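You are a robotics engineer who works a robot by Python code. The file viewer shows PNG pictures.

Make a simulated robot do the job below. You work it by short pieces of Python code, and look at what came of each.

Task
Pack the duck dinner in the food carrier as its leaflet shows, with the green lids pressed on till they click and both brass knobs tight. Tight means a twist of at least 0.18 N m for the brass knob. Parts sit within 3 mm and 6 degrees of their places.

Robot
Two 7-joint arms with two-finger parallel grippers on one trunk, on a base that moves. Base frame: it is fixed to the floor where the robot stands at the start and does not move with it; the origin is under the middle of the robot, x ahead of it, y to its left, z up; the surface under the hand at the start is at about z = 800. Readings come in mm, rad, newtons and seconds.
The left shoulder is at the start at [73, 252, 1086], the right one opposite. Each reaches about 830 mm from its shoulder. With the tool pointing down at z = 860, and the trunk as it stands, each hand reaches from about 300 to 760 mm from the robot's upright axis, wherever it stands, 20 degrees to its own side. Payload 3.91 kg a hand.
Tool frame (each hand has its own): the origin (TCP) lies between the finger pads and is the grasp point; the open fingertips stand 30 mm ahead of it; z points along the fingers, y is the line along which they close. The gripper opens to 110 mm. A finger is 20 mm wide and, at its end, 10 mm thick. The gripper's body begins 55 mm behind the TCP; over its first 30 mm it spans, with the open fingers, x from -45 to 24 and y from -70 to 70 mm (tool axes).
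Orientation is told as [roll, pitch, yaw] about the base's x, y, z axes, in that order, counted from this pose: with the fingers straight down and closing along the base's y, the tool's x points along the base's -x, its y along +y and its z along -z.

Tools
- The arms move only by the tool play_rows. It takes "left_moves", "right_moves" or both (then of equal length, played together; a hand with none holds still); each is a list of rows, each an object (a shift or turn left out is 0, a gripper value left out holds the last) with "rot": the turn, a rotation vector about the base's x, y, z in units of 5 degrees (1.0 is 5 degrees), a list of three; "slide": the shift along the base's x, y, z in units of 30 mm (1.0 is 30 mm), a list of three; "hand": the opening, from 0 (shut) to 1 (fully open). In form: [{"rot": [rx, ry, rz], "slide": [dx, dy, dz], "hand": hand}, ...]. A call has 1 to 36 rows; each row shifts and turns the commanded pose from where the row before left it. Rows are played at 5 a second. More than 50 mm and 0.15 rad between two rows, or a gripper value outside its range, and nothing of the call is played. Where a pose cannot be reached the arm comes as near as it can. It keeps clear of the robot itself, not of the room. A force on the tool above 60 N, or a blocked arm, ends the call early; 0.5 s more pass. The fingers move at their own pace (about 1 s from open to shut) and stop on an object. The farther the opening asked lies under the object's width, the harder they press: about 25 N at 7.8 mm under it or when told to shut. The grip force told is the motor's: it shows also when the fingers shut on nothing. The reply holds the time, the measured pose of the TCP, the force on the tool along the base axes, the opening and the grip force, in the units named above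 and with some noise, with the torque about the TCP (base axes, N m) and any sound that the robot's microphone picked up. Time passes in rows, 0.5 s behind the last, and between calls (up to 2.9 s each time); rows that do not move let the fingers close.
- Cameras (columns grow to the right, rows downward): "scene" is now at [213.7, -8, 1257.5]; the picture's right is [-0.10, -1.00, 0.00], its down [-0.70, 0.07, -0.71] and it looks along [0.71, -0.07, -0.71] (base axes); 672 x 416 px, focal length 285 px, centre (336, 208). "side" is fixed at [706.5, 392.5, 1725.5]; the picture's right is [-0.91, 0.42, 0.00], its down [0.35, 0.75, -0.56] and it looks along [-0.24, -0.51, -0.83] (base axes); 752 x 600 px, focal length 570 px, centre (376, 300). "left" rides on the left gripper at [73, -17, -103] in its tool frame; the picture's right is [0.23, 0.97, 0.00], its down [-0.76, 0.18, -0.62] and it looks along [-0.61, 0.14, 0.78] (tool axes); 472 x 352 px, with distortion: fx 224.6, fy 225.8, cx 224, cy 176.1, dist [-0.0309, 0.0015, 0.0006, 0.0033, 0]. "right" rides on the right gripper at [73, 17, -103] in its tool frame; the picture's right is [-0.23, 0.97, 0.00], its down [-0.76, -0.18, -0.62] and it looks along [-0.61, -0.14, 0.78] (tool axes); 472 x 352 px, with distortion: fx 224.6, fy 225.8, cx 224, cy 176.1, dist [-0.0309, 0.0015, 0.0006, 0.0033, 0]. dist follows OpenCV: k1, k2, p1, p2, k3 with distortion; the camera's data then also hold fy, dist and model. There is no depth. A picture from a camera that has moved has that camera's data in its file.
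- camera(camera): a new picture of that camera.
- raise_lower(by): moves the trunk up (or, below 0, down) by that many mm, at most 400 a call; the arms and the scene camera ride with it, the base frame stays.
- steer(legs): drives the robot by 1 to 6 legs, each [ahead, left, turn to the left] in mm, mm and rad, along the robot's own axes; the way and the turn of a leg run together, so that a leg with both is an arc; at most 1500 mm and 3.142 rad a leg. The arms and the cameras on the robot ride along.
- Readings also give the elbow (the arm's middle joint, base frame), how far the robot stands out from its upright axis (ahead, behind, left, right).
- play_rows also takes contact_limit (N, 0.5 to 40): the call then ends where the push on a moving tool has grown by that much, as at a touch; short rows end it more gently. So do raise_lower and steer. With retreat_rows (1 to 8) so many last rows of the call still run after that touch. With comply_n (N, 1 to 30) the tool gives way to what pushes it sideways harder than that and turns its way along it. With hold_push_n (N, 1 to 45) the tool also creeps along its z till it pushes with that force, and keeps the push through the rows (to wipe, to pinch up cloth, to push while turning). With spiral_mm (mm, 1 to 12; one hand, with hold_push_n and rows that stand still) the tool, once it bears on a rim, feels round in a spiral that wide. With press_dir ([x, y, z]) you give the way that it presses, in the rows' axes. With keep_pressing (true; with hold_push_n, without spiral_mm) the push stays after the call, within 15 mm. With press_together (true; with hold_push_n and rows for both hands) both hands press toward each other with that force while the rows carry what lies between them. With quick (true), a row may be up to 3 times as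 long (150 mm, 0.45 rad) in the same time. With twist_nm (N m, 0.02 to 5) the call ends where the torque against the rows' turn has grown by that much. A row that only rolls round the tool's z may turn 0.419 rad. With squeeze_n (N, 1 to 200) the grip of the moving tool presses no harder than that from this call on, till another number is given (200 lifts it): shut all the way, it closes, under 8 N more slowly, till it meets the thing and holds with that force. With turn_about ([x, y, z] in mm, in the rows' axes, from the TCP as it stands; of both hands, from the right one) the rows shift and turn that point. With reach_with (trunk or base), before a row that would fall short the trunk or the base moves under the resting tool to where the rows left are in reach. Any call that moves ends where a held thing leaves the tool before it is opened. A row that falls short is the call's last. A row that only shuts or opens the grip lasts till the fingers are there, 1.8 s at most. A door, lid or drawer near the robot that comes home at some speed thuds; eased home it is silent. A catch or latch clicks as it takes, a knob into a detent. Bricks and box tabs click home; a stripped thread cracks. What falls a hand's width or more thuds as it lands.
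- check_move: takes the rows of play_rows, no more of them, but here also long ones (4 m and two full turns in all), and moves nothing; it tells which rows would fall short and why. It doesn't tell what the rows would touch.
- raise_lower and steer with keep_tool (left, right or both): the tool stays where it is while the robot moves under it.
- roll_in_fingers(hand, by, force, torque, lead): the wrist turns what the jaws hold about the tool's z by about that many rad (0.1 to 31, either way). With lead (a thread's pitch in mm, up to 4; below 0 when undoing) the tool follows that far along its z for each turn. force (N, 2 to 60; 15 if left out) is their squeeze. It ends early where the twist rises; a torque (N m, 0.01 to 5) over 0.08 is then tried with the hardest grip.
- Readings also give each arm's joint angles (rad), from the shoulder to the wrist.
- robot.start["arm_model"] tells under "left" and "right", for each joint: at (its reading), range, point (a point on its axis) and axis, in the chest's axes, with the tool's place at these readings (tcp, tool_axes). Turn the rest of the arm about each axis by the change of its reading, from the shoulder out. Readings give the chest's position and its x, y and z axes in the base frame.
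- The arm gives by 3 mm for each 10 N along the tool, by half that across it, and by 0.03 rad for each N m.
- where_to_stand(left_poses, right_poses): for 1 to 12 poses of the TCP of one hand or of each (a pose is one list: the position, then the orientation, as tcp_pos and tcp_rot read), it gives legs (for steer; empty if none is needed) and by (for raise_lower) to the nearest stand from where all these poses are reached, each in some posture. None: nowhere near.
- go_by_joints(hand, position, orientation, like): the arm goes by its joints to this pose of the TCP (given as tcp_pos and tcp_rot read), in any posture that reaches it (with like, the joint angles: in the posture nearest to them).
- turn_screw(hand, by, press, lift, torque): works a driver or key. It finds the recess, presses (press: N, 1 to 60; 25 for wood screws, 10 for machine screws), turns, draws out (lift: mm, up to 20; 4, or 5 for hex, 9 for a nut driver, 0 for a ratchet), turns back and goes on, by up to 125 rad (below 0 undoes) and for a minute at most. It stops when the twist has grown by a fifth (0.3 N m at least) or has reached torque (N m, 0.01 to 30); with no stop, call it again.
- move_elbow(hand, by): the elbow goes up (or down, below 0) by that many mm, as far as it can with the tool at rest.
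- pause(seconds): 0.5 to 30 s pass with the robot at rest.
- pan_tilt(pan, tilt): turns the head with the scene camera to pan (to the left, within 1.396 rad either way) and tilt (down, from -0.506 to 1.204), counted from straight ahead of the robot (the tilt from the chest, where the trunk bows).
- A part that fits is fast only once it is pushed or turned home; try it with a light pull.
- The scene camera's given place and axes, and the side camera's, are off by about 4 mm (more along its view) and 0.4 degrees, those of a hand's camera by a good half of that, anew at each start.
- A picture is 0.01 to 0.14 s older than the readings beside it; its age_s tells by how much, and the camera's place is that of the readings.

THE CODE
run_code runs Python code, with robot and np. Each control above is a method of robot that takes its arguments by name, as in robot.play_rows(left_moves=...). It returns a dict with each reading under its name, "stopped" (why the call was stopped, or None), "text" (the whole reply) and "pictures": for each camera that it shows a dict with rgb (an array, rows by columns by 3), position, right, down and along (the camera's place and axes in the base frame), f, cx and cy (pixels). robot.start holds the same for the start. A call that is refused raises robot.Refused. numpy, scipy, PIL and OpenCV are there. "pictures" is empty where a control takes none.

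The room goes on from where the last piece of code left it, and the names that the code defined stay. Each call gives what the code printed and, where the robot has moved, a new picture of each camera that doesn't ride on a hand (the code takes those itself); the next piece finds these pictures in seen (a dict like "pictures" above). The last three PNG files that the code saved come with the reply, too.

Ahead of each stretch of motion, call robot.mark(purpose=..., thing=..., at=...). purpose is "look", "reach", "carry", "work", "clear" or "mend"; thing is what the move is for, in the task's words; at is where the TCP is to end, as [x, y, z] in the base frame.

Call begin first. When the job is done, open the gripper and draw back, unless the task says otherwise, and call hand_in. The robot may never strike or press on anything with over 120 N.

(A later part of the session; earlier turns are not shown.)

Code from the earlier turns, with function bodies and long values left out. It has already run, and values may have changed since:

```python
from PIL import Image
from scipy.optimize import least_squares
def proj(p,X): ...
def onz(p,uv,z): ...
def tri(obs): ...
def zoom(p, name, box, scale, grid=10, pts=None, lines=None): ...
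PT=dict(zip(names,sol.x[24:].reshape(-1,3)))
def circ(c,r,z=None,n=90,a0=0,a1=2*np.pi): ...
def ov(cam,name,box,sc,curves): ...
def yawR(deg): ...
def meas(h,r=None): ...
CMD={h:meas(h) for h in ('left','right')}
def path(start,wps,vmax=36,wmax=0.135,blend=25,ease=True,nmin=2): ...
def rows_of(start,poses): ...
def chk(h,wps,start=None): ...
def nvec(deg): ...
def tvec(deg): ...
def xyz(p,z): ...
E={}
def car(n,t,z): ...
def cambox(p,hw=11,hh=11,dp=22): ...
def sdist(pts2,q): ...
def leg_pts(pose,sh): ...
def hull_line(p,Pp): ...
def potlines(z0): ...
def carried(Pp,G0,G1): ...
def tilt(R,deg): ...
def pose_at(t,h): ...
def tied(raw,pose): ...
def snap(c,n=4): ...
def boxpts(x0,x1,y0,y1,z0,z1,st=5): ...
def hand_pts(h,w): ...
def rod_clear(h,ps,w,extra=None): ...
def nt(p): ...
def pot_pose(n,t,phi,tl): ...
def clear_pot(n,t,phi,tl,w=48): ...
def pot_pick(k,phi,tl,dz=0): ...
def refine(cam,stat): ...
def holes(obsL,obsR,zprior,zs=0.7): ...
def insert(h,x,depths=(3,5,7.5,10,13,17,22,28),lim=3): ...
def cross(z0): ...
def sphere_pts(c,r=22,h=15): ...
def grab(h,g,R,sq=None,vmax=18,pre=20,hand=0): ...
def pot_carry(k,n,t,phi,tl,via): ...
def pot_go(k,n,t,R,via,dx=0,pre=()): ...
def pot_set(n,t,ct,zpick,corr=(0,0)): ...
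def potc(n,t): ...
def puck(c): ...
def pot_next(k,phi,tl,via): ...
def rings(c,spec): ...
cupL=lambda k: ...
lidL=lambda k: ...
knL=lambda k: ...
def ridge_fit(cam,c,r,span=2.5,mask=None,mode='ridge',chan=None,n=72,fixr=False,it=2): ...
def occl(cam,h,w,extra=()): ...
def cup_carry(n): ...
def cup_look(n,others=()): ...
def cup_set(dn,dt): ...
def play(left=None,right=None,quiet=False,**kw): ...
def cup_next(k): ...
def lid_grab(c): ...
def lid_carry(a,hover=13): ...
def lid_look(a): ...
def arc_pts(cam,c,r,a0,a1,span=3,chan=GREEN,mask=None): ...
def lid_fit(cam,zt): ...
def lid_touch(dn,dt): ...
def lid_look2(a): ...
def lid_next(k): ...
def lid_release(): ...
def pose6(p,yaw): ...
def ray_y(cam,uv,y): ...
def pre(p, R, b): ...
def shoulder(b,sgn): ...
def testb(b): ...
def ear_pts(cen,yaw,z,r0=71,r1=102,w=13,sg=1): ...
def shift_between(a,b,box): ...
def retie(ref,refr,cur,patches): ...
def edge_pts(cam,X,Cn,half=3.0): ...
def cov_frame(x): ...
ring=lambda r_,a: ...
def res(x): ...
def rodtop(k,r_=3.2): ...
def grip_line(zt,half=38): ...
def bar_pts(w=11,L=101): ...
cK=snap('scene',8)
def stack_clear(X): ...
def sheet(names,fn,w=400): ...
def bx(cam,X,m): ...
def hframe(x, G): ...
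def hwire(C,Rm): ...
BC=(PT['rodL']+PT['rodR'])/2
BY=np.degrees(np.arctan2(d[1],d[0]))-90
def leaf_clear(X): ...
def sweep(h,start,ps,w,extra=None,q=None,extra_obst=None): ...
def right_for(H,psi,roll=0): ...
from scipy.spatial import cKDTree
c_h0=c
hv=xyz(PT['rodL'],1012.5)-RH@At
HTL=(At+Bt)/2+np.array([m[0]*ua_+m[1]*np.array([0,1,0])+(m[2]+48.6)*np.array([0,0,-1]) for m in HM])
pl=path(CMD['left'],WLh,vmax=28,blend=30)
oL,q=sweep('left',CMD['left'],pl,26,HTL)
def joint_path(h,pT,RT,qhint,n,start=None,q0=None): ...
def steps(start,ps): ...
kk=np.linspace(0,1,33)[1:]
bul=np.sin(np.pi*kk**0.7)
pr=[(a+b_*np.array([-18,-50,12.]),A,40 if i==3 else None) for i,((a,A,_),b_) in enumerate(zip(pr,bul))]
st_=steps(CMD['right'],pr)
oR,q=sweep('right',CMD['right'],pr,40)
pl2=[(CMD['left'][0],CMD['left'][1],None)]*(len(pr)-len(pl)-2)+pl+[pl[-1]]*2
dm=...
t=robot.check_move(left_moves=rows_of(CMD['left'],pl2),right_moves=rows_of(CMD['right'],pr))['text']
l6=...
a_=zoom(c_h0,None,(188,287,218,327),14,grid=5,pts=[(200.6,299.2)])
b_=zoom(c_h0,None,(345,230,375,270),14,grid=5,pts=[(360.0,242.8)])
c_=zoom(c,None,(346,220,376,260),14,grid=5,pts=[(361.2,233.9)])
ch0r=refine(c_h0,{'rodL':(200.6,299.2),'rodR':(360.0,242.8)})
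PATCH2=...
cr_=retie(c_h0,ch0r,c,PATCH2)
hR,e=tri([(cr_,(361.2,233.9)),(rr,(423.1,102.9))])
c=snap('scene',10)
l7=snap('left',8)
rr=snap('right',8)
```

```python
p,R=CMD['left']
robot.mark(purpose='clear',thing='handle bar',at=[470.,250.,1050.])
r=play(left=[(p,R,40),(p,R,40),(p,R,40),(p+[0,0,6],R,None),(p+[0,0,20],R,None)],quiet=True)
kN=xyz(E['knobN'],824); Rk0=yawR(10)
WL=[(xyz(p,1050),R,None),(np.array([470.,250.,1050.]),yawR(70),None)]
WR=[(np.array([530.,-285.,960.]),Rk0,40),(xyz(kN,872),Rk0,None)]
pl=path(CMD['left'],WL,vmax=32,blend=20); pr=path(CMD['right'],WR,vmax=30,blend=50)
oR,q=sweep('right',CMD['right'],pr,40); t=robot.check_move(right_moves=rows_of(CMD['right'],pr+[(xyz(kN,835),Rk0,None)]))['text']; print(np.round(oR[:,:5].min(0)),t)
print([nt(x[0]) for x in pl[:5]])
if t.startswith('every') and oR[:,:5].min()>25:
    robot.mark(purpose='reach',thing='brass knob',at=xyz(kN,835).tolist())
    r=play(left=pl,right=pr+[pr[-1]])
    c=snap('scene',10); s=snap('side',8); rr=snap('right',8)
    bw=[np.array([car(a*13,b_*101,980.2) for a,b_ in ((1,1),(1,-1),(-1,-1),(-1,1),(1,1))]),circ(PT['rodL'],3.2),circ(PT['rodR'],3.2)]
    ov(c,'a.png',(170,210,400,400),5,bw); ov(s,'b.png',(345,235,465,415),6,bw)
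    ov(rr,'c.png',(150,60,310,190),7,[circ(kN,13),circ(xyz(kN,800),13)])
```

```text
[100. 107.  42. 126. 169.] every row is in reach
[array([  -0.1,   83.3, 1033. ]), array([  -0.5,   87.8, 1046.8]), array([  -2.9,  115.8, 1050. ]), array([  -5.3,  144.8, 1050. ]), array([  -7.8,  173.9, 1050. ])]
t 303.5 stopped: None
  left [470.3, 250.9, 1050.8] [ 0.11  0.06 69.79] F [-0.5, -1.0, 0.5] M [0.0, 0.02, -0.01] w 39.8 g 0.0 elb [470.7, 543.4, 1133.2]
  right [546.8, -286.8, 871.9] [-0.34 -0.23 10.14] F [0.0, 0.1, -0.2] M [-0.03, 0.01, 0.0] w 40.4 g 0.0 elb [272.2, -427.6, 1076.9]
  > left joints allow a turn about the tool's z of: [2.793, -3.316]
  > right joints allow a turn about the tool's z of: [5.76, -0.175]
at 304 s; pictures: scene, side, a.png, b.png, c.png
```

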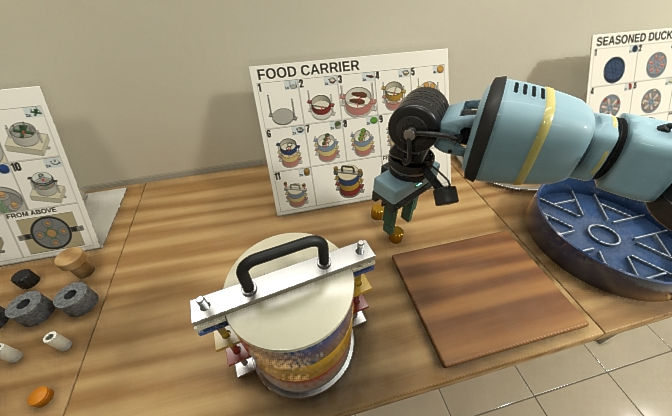

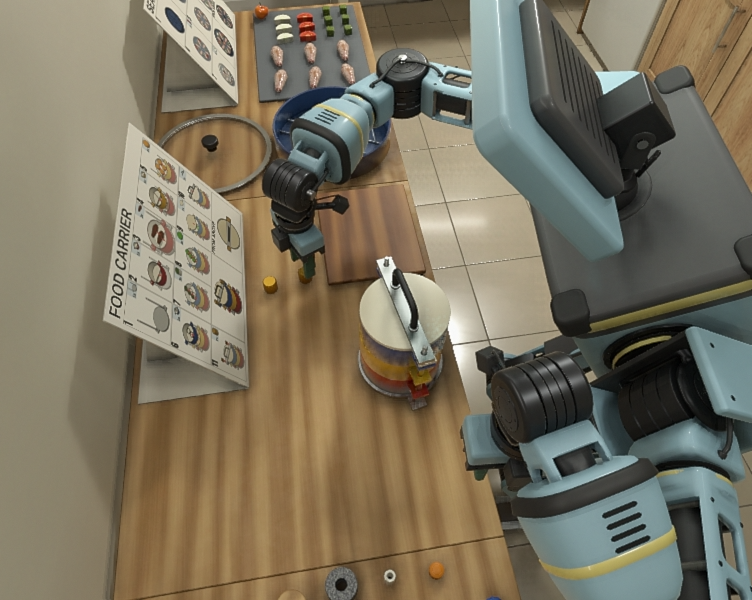

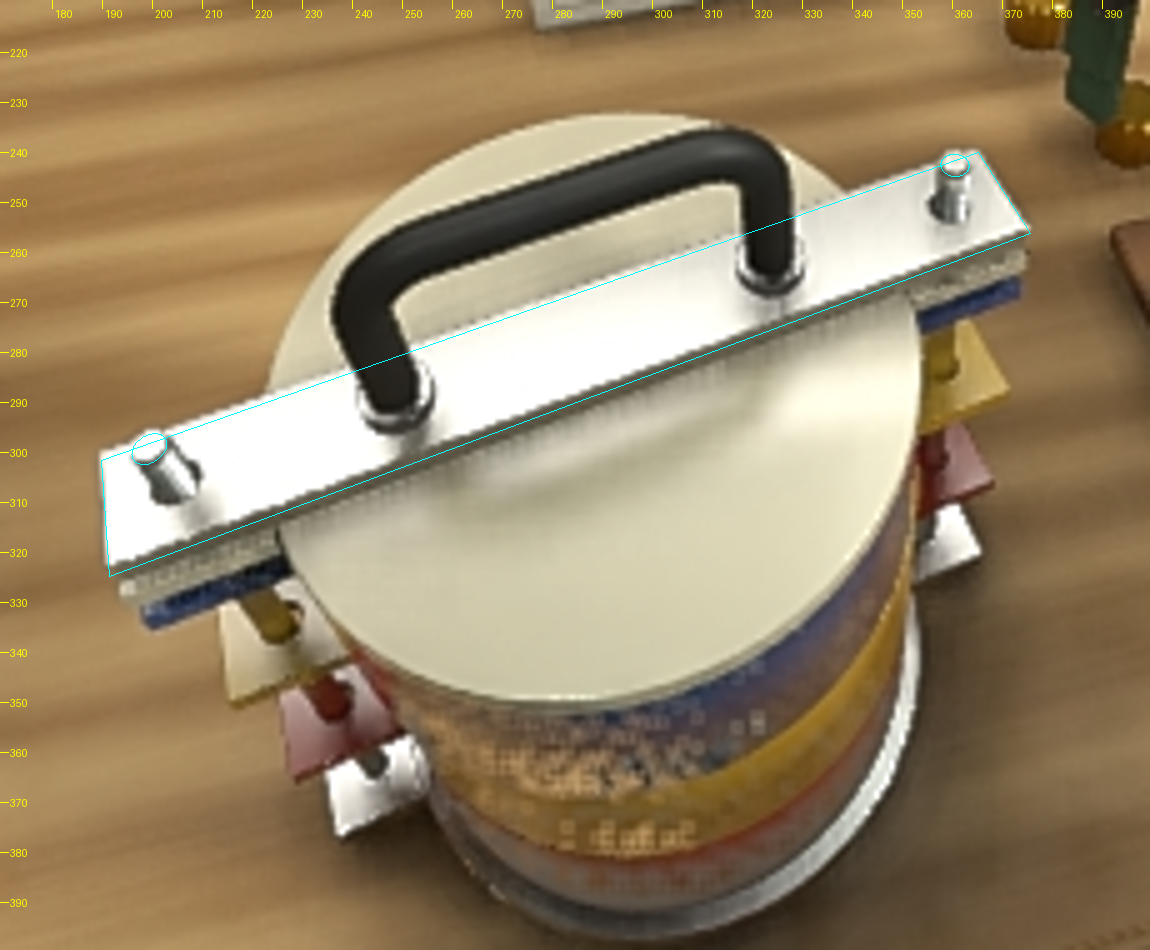

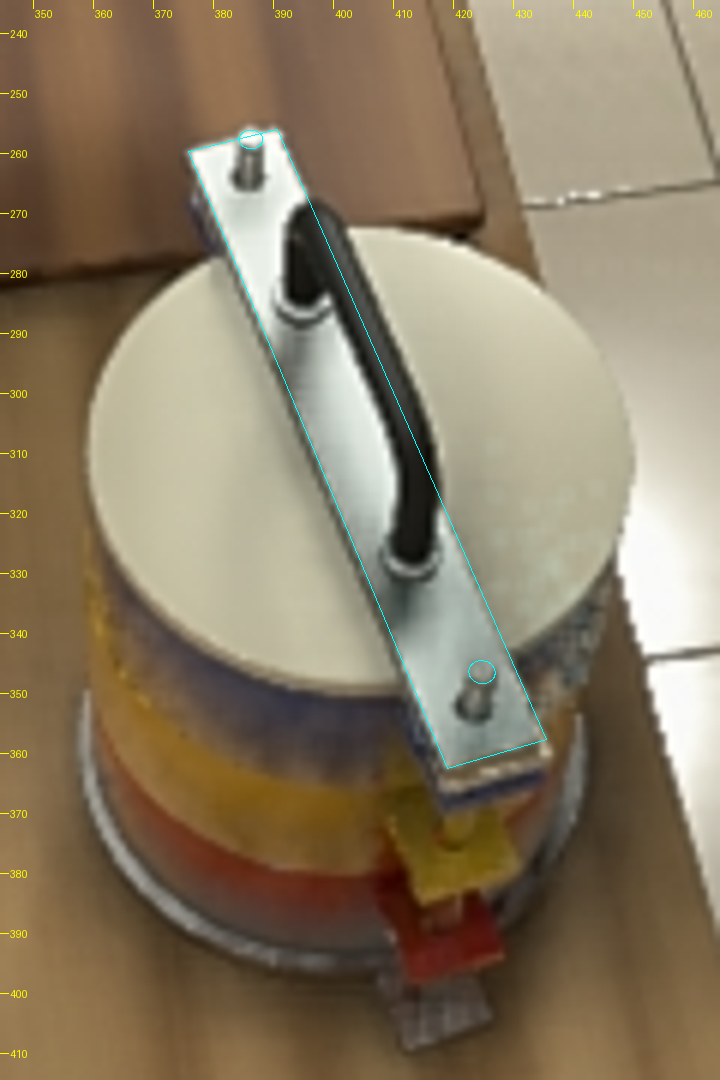

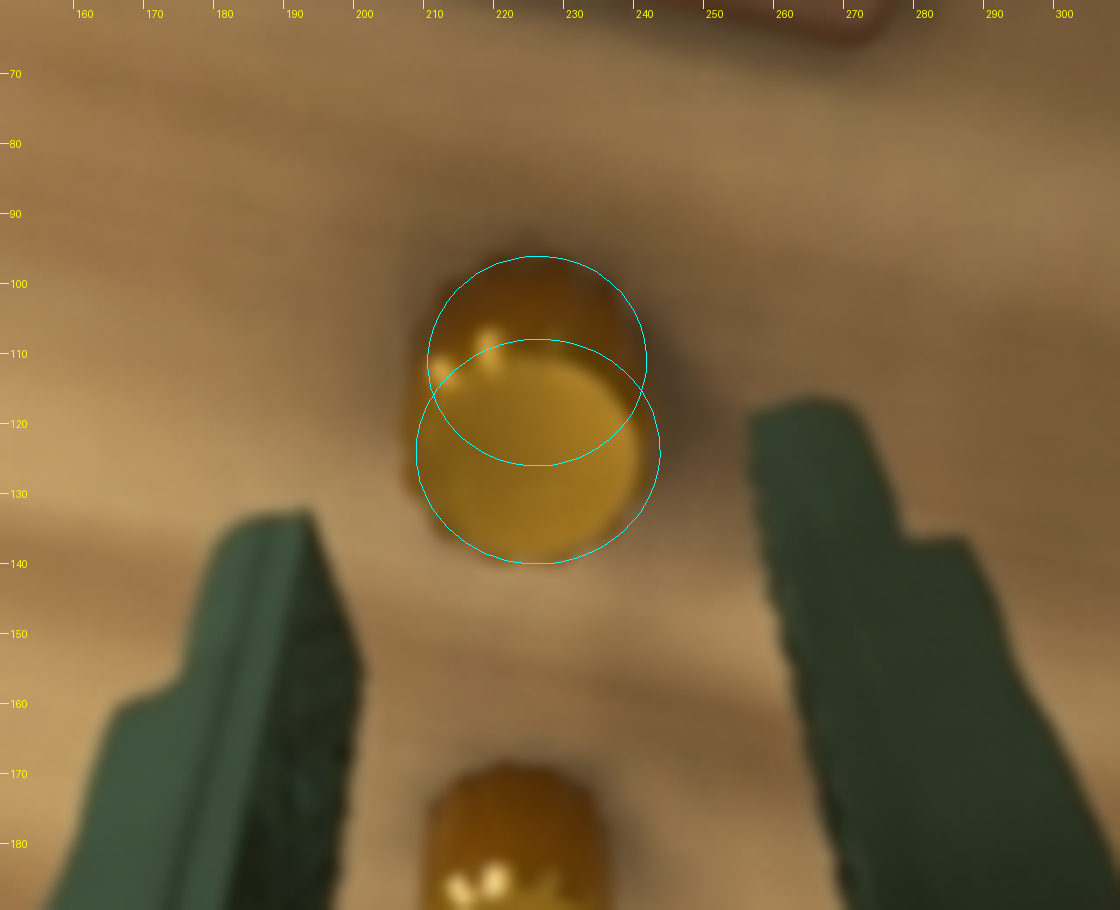

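```python
cH=c; sH=s
def top_fit(cam,C,r_=11.4,angs=np.arange(0,360,10),half=2.5):
    for it in range(3):
        a=np.radians(angs); ep,eg=edge_pts(cam,C+ring(r_,a),C+ring(r_*0.5,a),half); X=onz(cam,ep,C[2])
        so=least_squares(lambda x:(np.linalg.norm(X[:,:2]-x[:2],axis=1)-x[2])*np.minimum(eg/np.median(eg),1.5),[C[0],C[1],r_],loss='soft_l1',f_scale=0.2); C=np.array([so.x[0],so.x[1],C[2]]); r_=so.x[2]
    return C,r_,ep
K,kr,ep=top_fit(rr,onz(rr,[(225.2,125.0)],824)[0]); m=meas('right'); print(K,kr,(K-m[0])@m[1],m[0]-CMD['right'][0])
g=xyz(CMD['right'][0]+(K-m[0]),835)
robot.mark(purpose='reach',thing='brass knob',at=g.tolist())
ps=path(CMD['right'],[(g+[0,0,20],Rk0,None),(g,Rk0,None)],vmax=14,blend=6)+[(g,Rk0,None),(g,Rk0,0),(g,Rk0,0)]
r=play(right=ps)
r0=snap('right',8); G0=meas('right')
K0,kr,ep=top_fit(r0,xyz(G0[0],824)); print(K0,kr,(K0-G0[0])@G0[1])
zoom(r0,'a.png',(170,100,290,200),9,pts=ep,lines=[proj(r0,circ(xyz(K0,800),13))])
```

```text
[ 547.02 -289.64  824.  ] 12.539754194663637 [ 0.47 -2.55 47.91] [ 0.48  0.83 -0.1 ]
t 305.6 stopped: None
  right [547.1, -290.0, 835.1] [-0.34 -0.23 10.14] F [-0.6, -0.1, -0.7] M [0.01, -0.01, -0.01] w 26.4 g 25.6 elb [272.8, -428.3, 1061.1]
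  > left_mean force: [0.09, -0.15, 0.34]
  > right_mean force: [0.0, 0.05, 0.08]
  > right joints allow a turn about the tool's z of: [5.76, -0.175]
Traceback (most recent call last):
  File "code121", line 13, in <module>
    K0,kr,ep=top_fit(r0,xyz(G0[0],824)); print(K0,kr,(K0-G0[0])@G0[1])
             ~~~~~~~^^^^^^^^^^^^^^^^^^^
  File "code121", line 4, in top_fit
    a=np.radians(angs); ep,eg=edge_pts(cam,C+ring(r_,a),C+ring(r_*0.5,a),half); X=onz(cam,ep,C[2])
                                                                                  ~~~^^^^^^^^^^^^^
  File "code3", line 21, in onz
    d=ray(p,uv); t=(z-p['position'][2])/d[:,2]; r=p['position']+d*t[:,None]
  File "code3", line 18, in ray
    n=cv2.undistortPoints(uv.reshape(-1,1,2),K(p),np.array(p.get('dist',np.zeros(5)),float)).reshape(-1,2)
                                             ~^^^
TypeError: 'numpy.ndarray' object is not callable
at 306 s; pictures: scene, side
```

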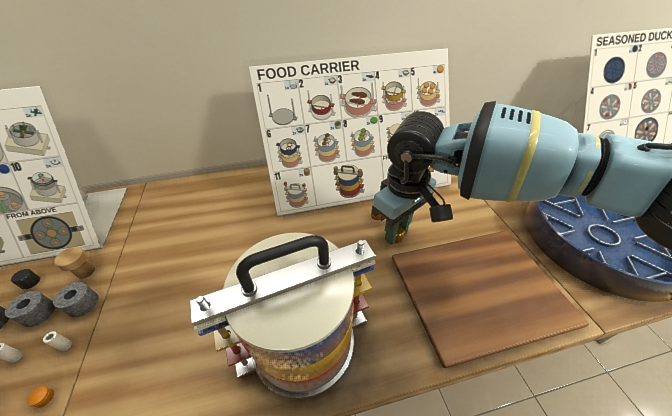

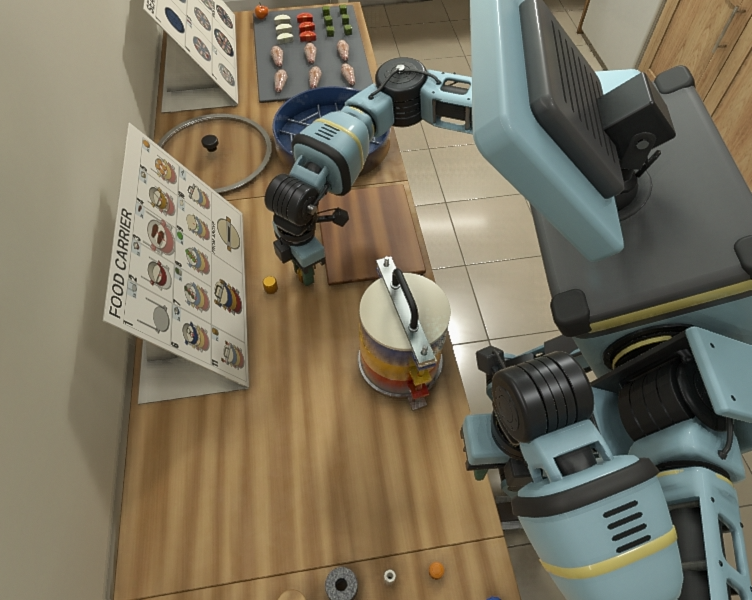

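```python
Kn=K.copy()
def K(p): return np.array([[p['f'],0,p['cx']],[0,p.get('fy',p['f']),p['cy']],[0,0,1.]])
print({k:v for k,v in r0.items() if k in('f','fx','fy','cx','cy','dist')}, proj(rr,[Kn]), onz(rr,[(225.2,125.0)],824), proj(cK,[[476.85,26.3,997.4]]))
K0,kr,ep=top_fit(r0,xyz(G0[0],824),r_=11.6,half=2.0); print(K0,kr,(K0-G0[0])@G0[1])
zoom(r0,'a.png',(170,100,290,200),9,pts=ep,lines=[proj(r0,circ(xyz(K0,800),13))])
```

```text
{'f': 224.6, 'cx': 223.5, 'cy': 175.6, 'fy': 225.8, 'dist': array([-0.03,  0.  ,  0.  ,  0.  ,  0.  ])} [[223.72 125.76]] [[ 546.46 -288.5   824.  ]] [[217.96 281.53]]
[ 547.92 -289.97  824.  ] 11.988861860074152 [-0.77 -0.04 11.1 ]
at 306 s; pictures: a.png
```

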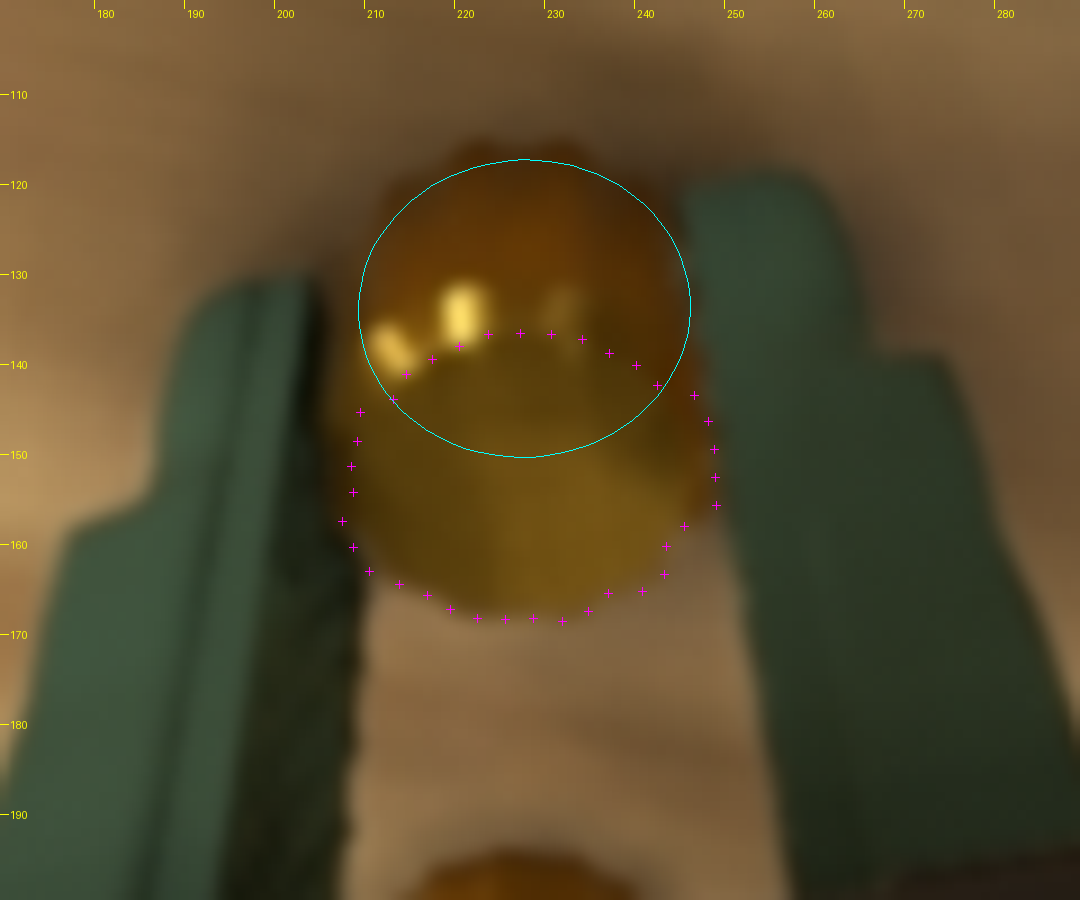

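```python
def stack_clear(X):
    d=X[:,:2]-np.array(BC[:2]); rr_=np.hypot(d[:,0],d[:,1]); n_=d@nvec(BY)[:2]; t_=d@tvec(BY)[:2]; z=X[:,2]
    a=np.hypot(np.maximum(rr_-76,0),np.maximum(z-973,0))
    box=lambda hn,ht,zt: np.sqrt(np.maximum(abs(n_)-hn,0)**2+np.maximum(abs(t_)-ht,0)**2+np.maximum(z-zt,0)**2)
    ro=np.hypot(np.maximum(np.hypot(n_,abs(t_)-87)-RODR[0],0),np.maximum(z-RODR[1],0))
    return np.min([a,box(14,102,981),box(6,48,1036),ro],0).min()
RODR=[4,998]
KN=np.vstack([ring(13.5,np.radians(np.arange(0,360,20)))+[0,0,z_] for z_ in (11,23,35)]+[[[0,0,35]]])
p,R=CMD['right']; Rk1=yawR(30)
W=[(xyz(p,900),R,None),(np.array([500.,-230.,1055.]),yawR(22),None),(xyz(PT['rodR'],1062),Rk1,None)]
ps=path(CMD['right'],W,vmax=32,blend=45); o,q=sweep('right',CMD['right'],ps,26.4,KN); t=chk('right',ps+[(xyz(PT['rodR'],1016),Rk1)]+[(xyz(PT['rodR'],1016),yawR(a)) for a in (-60,-150,-240,-290)])
print(np.round(o[:,0]),np.round(o[:,:5].min(0)),t)
if t.startswith('every') and o[:,[0,1,3,4]].min()>20:
    robot.mark(purpose='carry',thing='brass knob',at=xyz(PT['rodR'],1020).tolist())
    r=play(right=ps+[ps[-1]]*2)
    r1=snap('right',10); c=snap('scene',10); s=snap('side',8); G1=meas('right')
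    Kc=G1[0]+G1[1]@[-0.3,0,35]
    cv=[circ(Kc,13.3),circ(Kc+[0,0,24],12),circ(PT['rodR'],3.2),circ(xyz(PT['rodR'],981),5)]
    ov(r1,'a.png',(170,70,290,190),8,cv); zoom(r1,'b.png',(195,80,260,135),15,grid=5); ov(c,'c.png',(320,180,410,270),10,cv)
```

```text
[109. 109. 107.  99.  89.  88.  90.  87.  76.  63.  44.  30.  22.  14.] [ 14. 101.   2. 115. 154.] every row is in reach
at 306 s; pictures: scene, side
```

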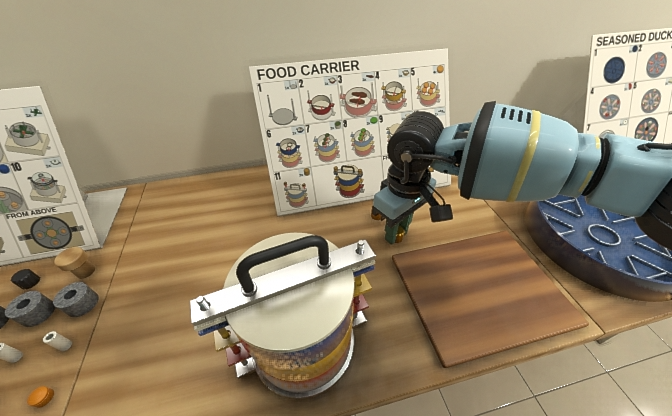

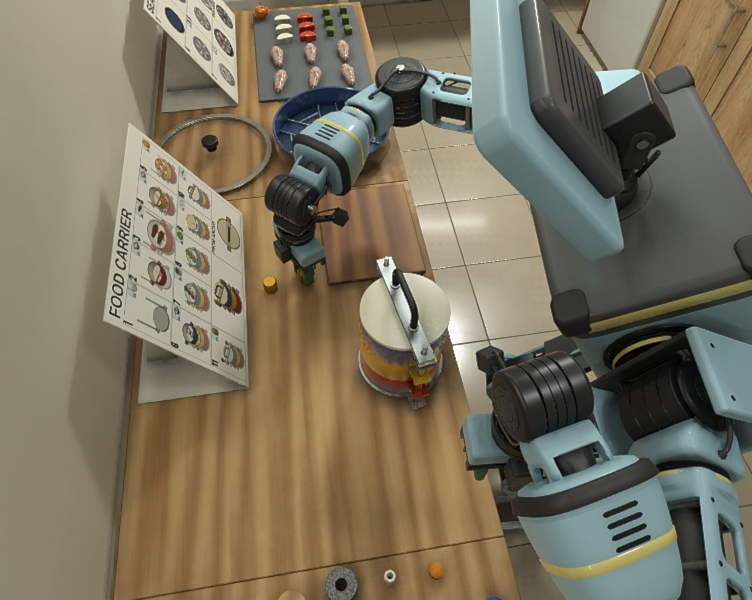

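```python
assert o[:-1,0].min()>20 and o[-1,0]>12
robot.mark(purpose='carry',thing='brass knob',at=xyz(PT['rodR'],1020).tolist())
r=play(right=ps+[ps[-1]]*2)
r1=snap('right',10); c=snap('scene',10); s=snap('side',8); G1=meas('right')
Kc=G1[0]+G1[1]@[-0.3,0,35]
cv=[circ(Kc,13.3),circ(Kc+[0,0,24],12),circ(PT['rodR'],3.2),circ(xyz(PT['rodR'],981),5)]
ov(r1,'a.png',(170,70,290,190),8,cv); zoom(r1,'b.png',(195,80,260,135),15,grid=5); ov(c,'c.png',(320,180,410,270),10,cv)
```

```text
t 308.9 stopped: None
  right [446.6, -125.0, 1062.3] [-0.23 -0.23 30.14] F [-0.5, -0.6, -0.2] M [-0.04, 0.02, -0.03] w 26.4 g 24.9 elb [289.7, -385.2, 1192.1]
  > left_mean force: [-0.13, 0.07, -0.06]
  > right_mean force: [0.07, 0.12, -0.25]
  > right joints allow a turn about the tool's z of: [5.76, -0.524]
at 309 s; pictures: scene, side, a.png, b.png, c.png
```

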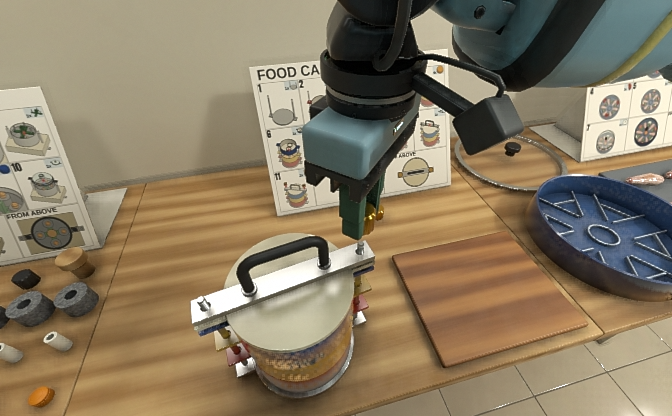

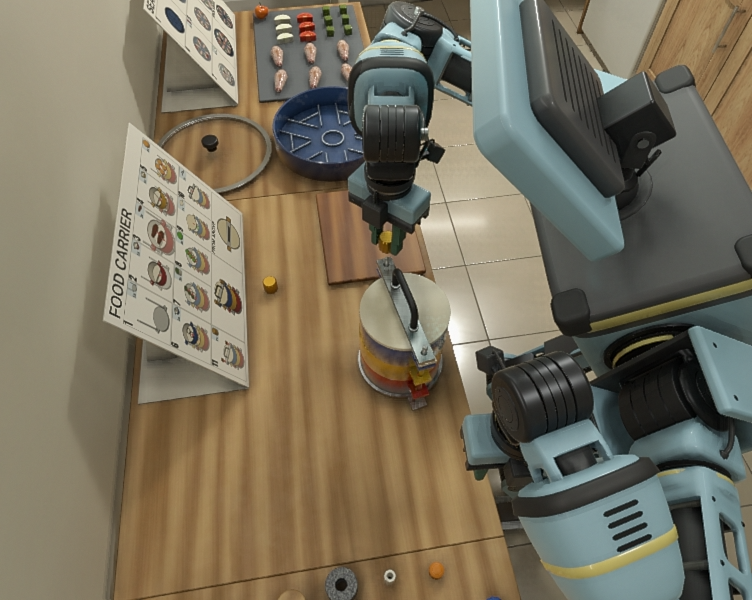

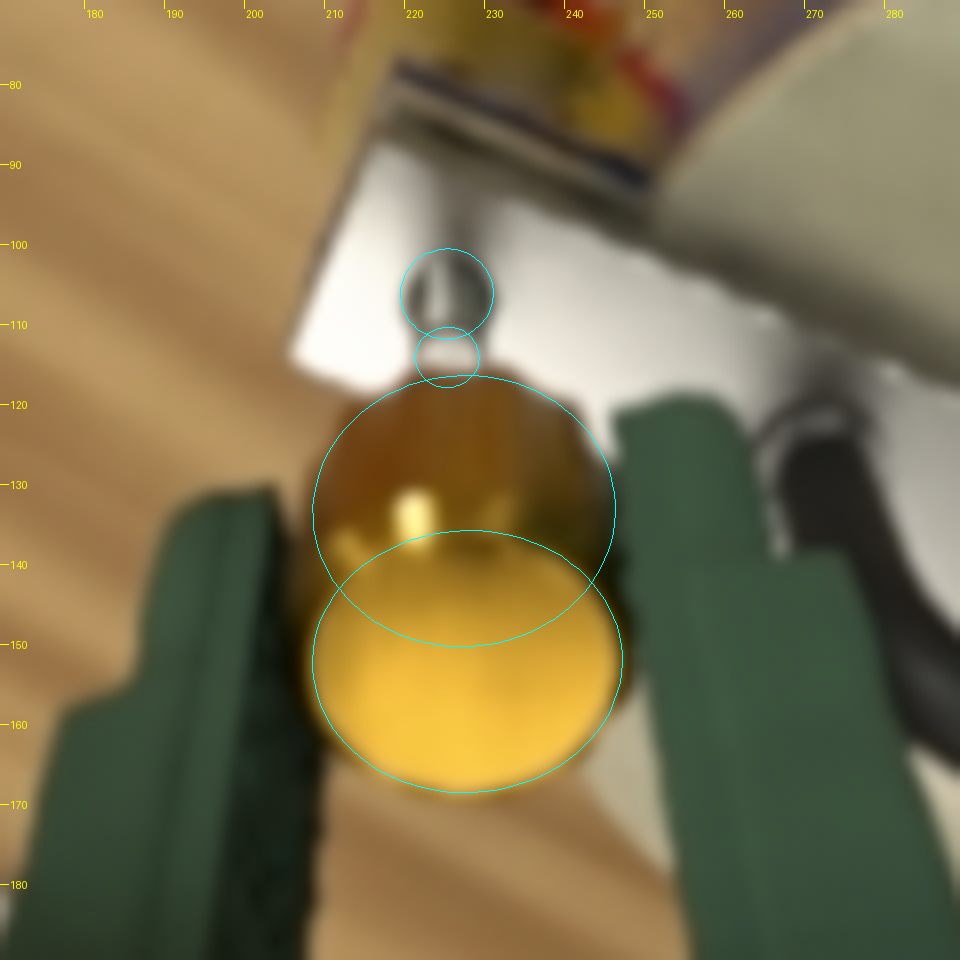

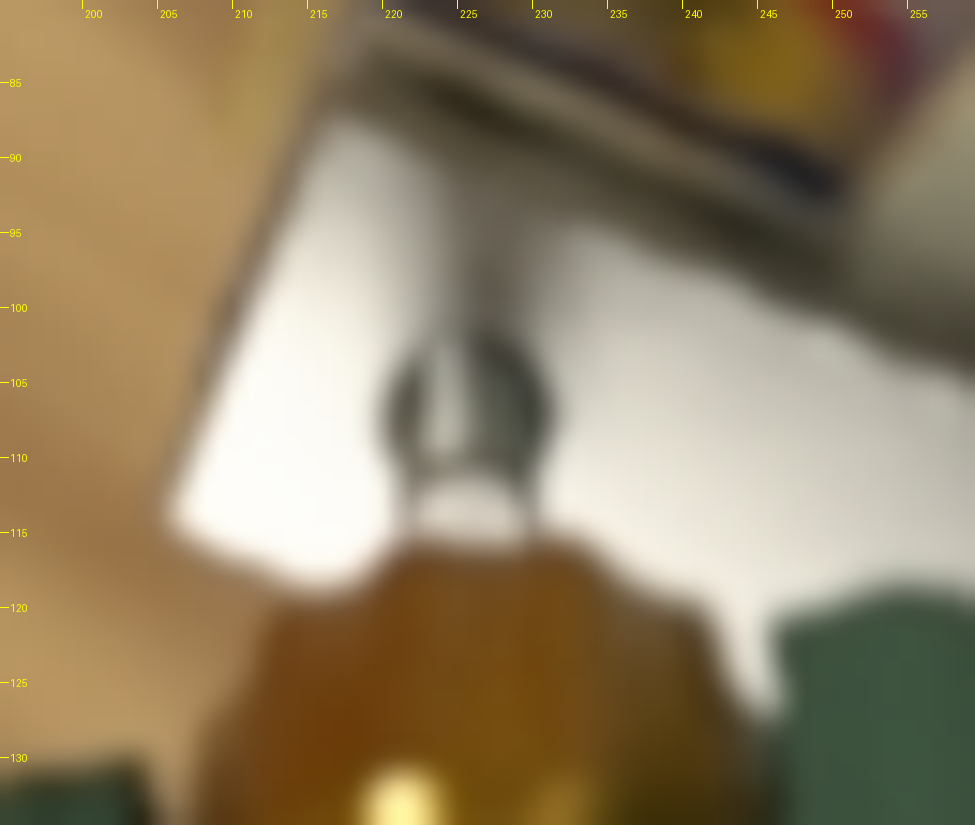

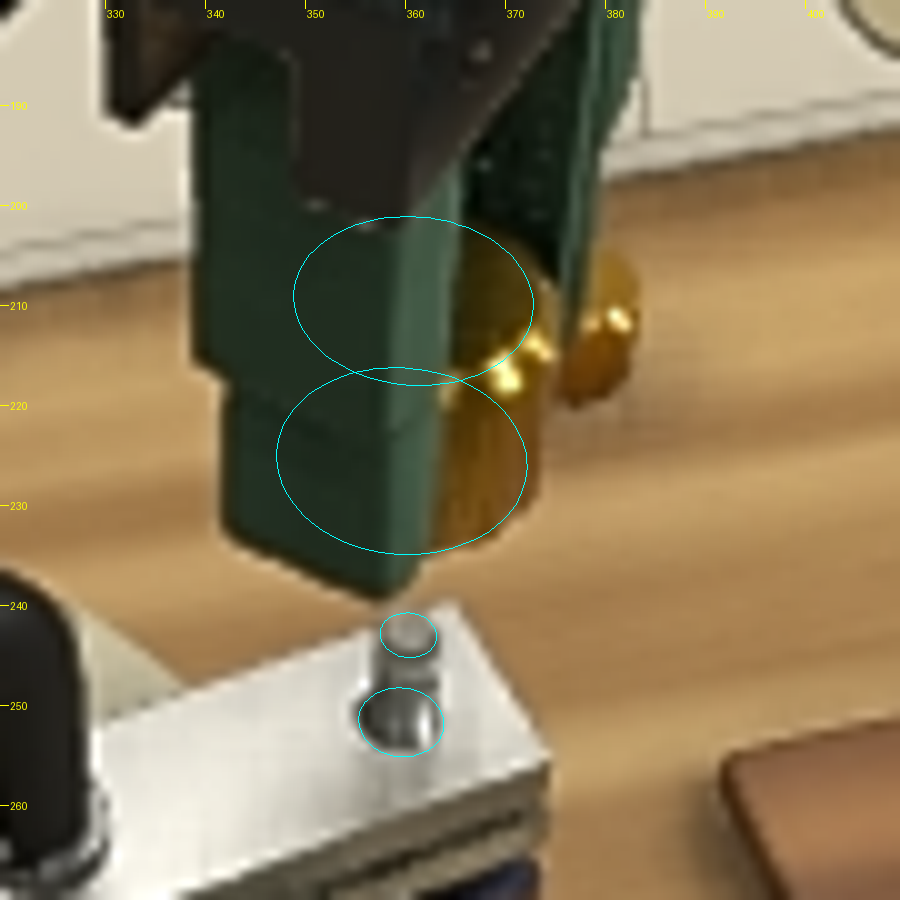

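```python
rodv=onz(r1,[(225.8,114.9)],997.4)[0]; Kt,kr,ep=top_fit(r1,G1[0]+G1[1]@[-0.3,0,11.1],r_=11.6,half=2.0)
print('rod',rodv,'knob',Kt,kr,(Kt-G1[0])@G1[1],'hole',onz(r1,[(225.7,107)],981))
Kc=G1[0]+G1[1]@[-0.2,0,35]; dxy=xyz(rodv-Kc,0); print(dxy)
p,R=CMD['right']; p=p+dxy
robot.mark(purpose='carry',thing='brass knob',at=xyz(p,1020).tolist())
r=play(right=[(p-[0,0,d_],R,None) for d_ in (5,11,17,22,25.5,28,30,32,34,36,38,40,42,44,46,48)],contact_limit=3)
r2=snap('right',8); c=snap('scene',8); s=snap('side',8)
zoom(r2,'a.png',(170,70,290,190),7); zoom(c,'b.png',(320,190,410,280),10); zoom(s,'c.png',(360,215,420,285),12)
```

```text
rod [ 446.21 -126.28  997.4 ] knob [ 447.12 -125.27 1051.2 ] 11.96677322089219 [-0.28 -0.45 11.1 ] hole [[ 446.23 -126.29  981.  ]]
[-0.76 -1.33  0.  ]
t 312.5 stopped: stopped in row 15 (right hand): the force on the tool changed by as much as was asked; the commanded pose now lies on the row's line, as far along as the tool got
  right [445.9, -127.5, 1020.8] [-0.4  -0.29 30.08] F [-0.9, 0.6, -0.3] M [0.01, 0.0, 0.0] w 26.4 g 25.2 elb [297.9, -393.8, 1169.7]
  > right joints allow a turn about the tool's z of: [5.76, -0.524]
  > stopped in row 15 (right hand): the force on the tool changed by as much as was asked; the commanded pose now lies on the row's line, as far along as the tool got
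at 312 s; pictures: scene, side, a.png, b.png, c.png
```

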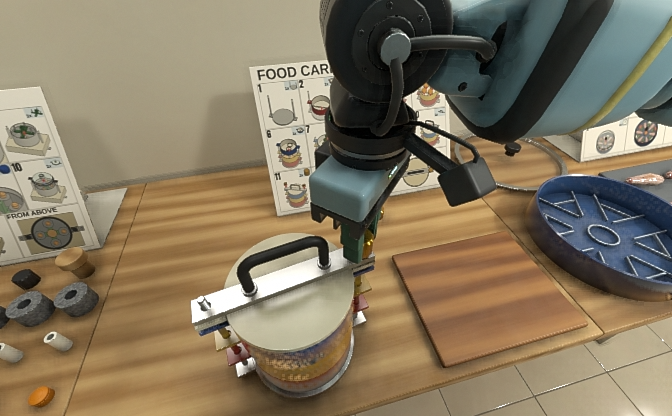

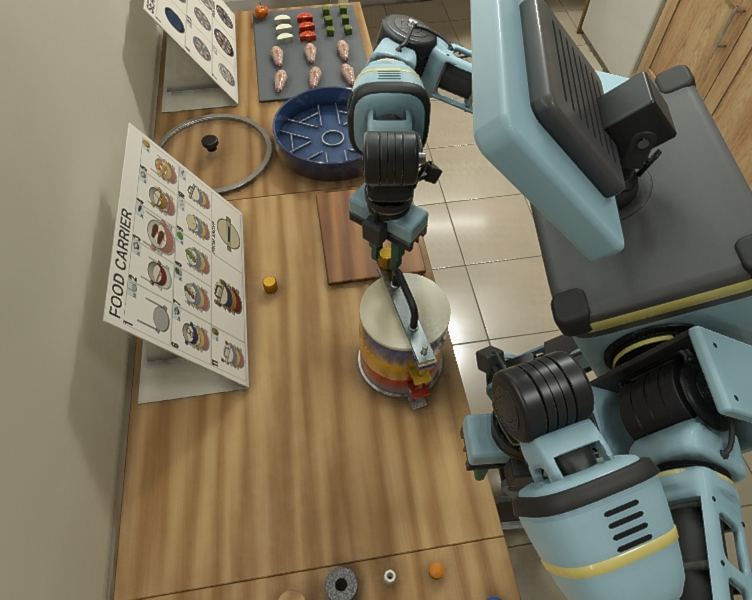

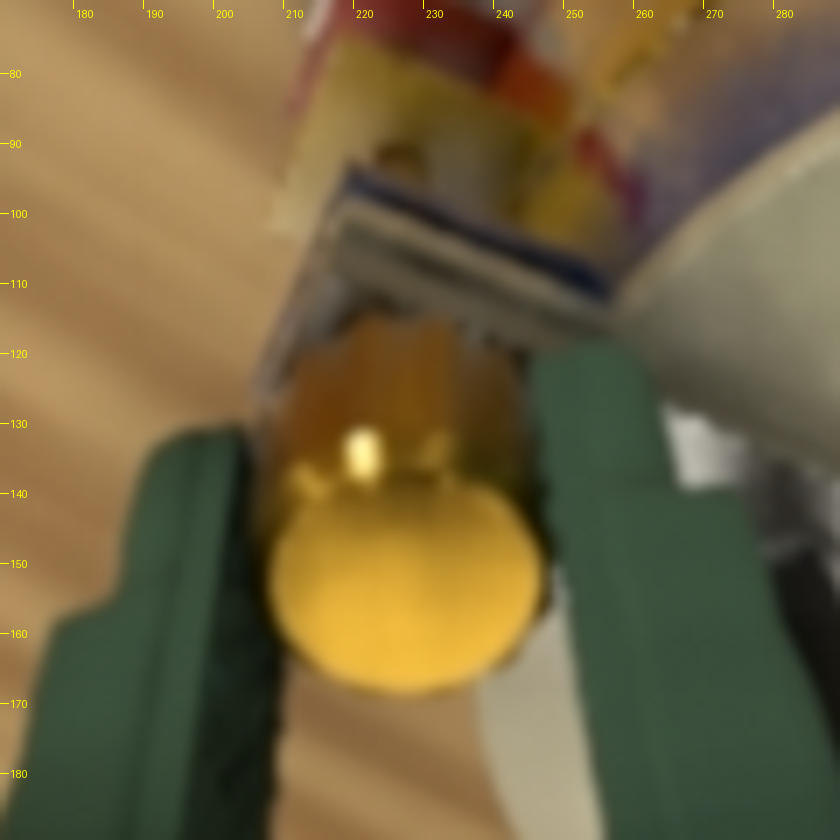

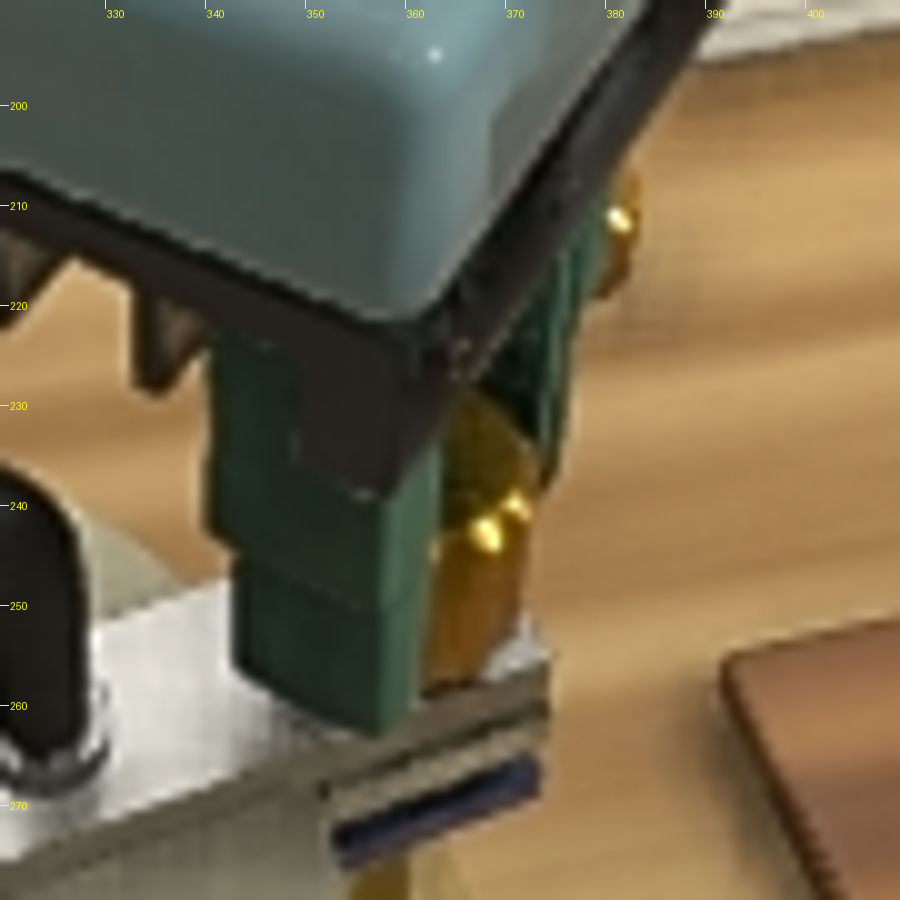

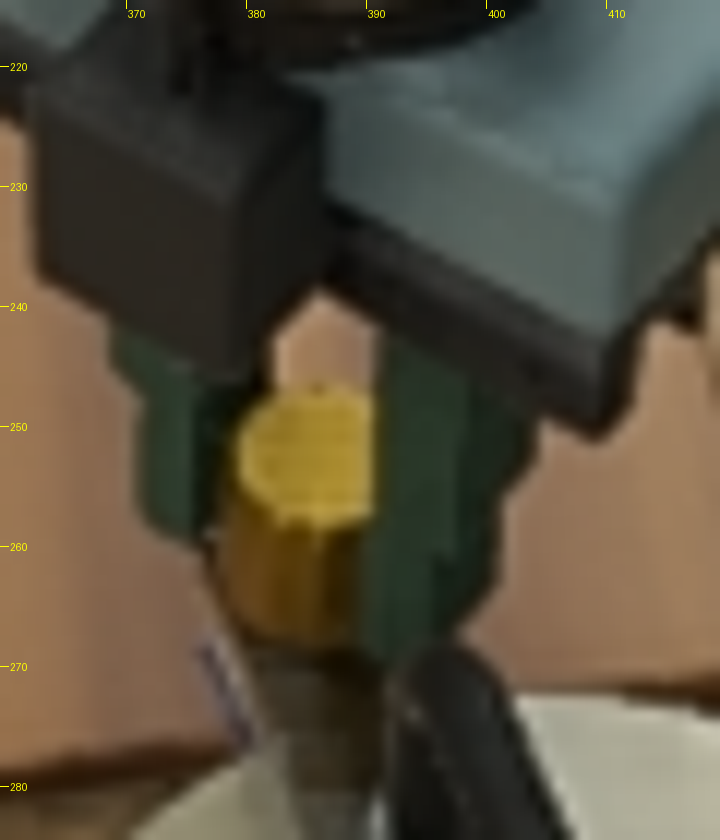

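```python
p,R=CMD['right']; print(p)
def turn(h,y0,y1,step,**kw):
    p,_=CMD[h]; n=int(np.ceil(abs(y1-y0)/step))+1; w=np.ones(n); w[0]=w[-1]=0.5
    ys=y0+(y1-y0)*np.cumsum(w)/w.sum()
    r=play(**{h:[(p,yawR(y),None) for y in ys]},**kw)
    if r['stopped']:
        ym=np.degrees(r[h+'_tcp_rot'][2]); CMD[h]=(CMD[h][0],yawR(ym))
    return r
robot.mark(purpose='work',thing='brass knob',at=p.tolist())
r=turn('right',30,-280,17,hold_push_n=3,twist_nm=0.2)
print(CMD['right'][0],r['right_joint angles'])
r3=snap('right',6); c=snap('scene',8); s=snap('side',8)
zoom(r3,'a.png',(170,70,290,190),6); ov(c,'b.png',(170,190,400,400),5,bw)
```

```text
[ 444.99 -128.08 1020.8 ]
t 317.1 stopped: None
  right [445.6, -126.8, 1019.7] [-0.11 -0.34 79.58] F [-2.6, 2.2, 2.8] M [0.01, -0.02, 0.02] w 26.4 g 25.3 elb [252.6, -358.1, 1286.4]
  > right joints allow a turn about the tool's z of: [0.349, -5.934]
[ 444.99 -128.08 1019.7 ] [2.81, 0.351, -1.957, 1.943, -0.976, 1.264, 2.707]
at 317 s; pictures: scene, side, a.png, b.png
```

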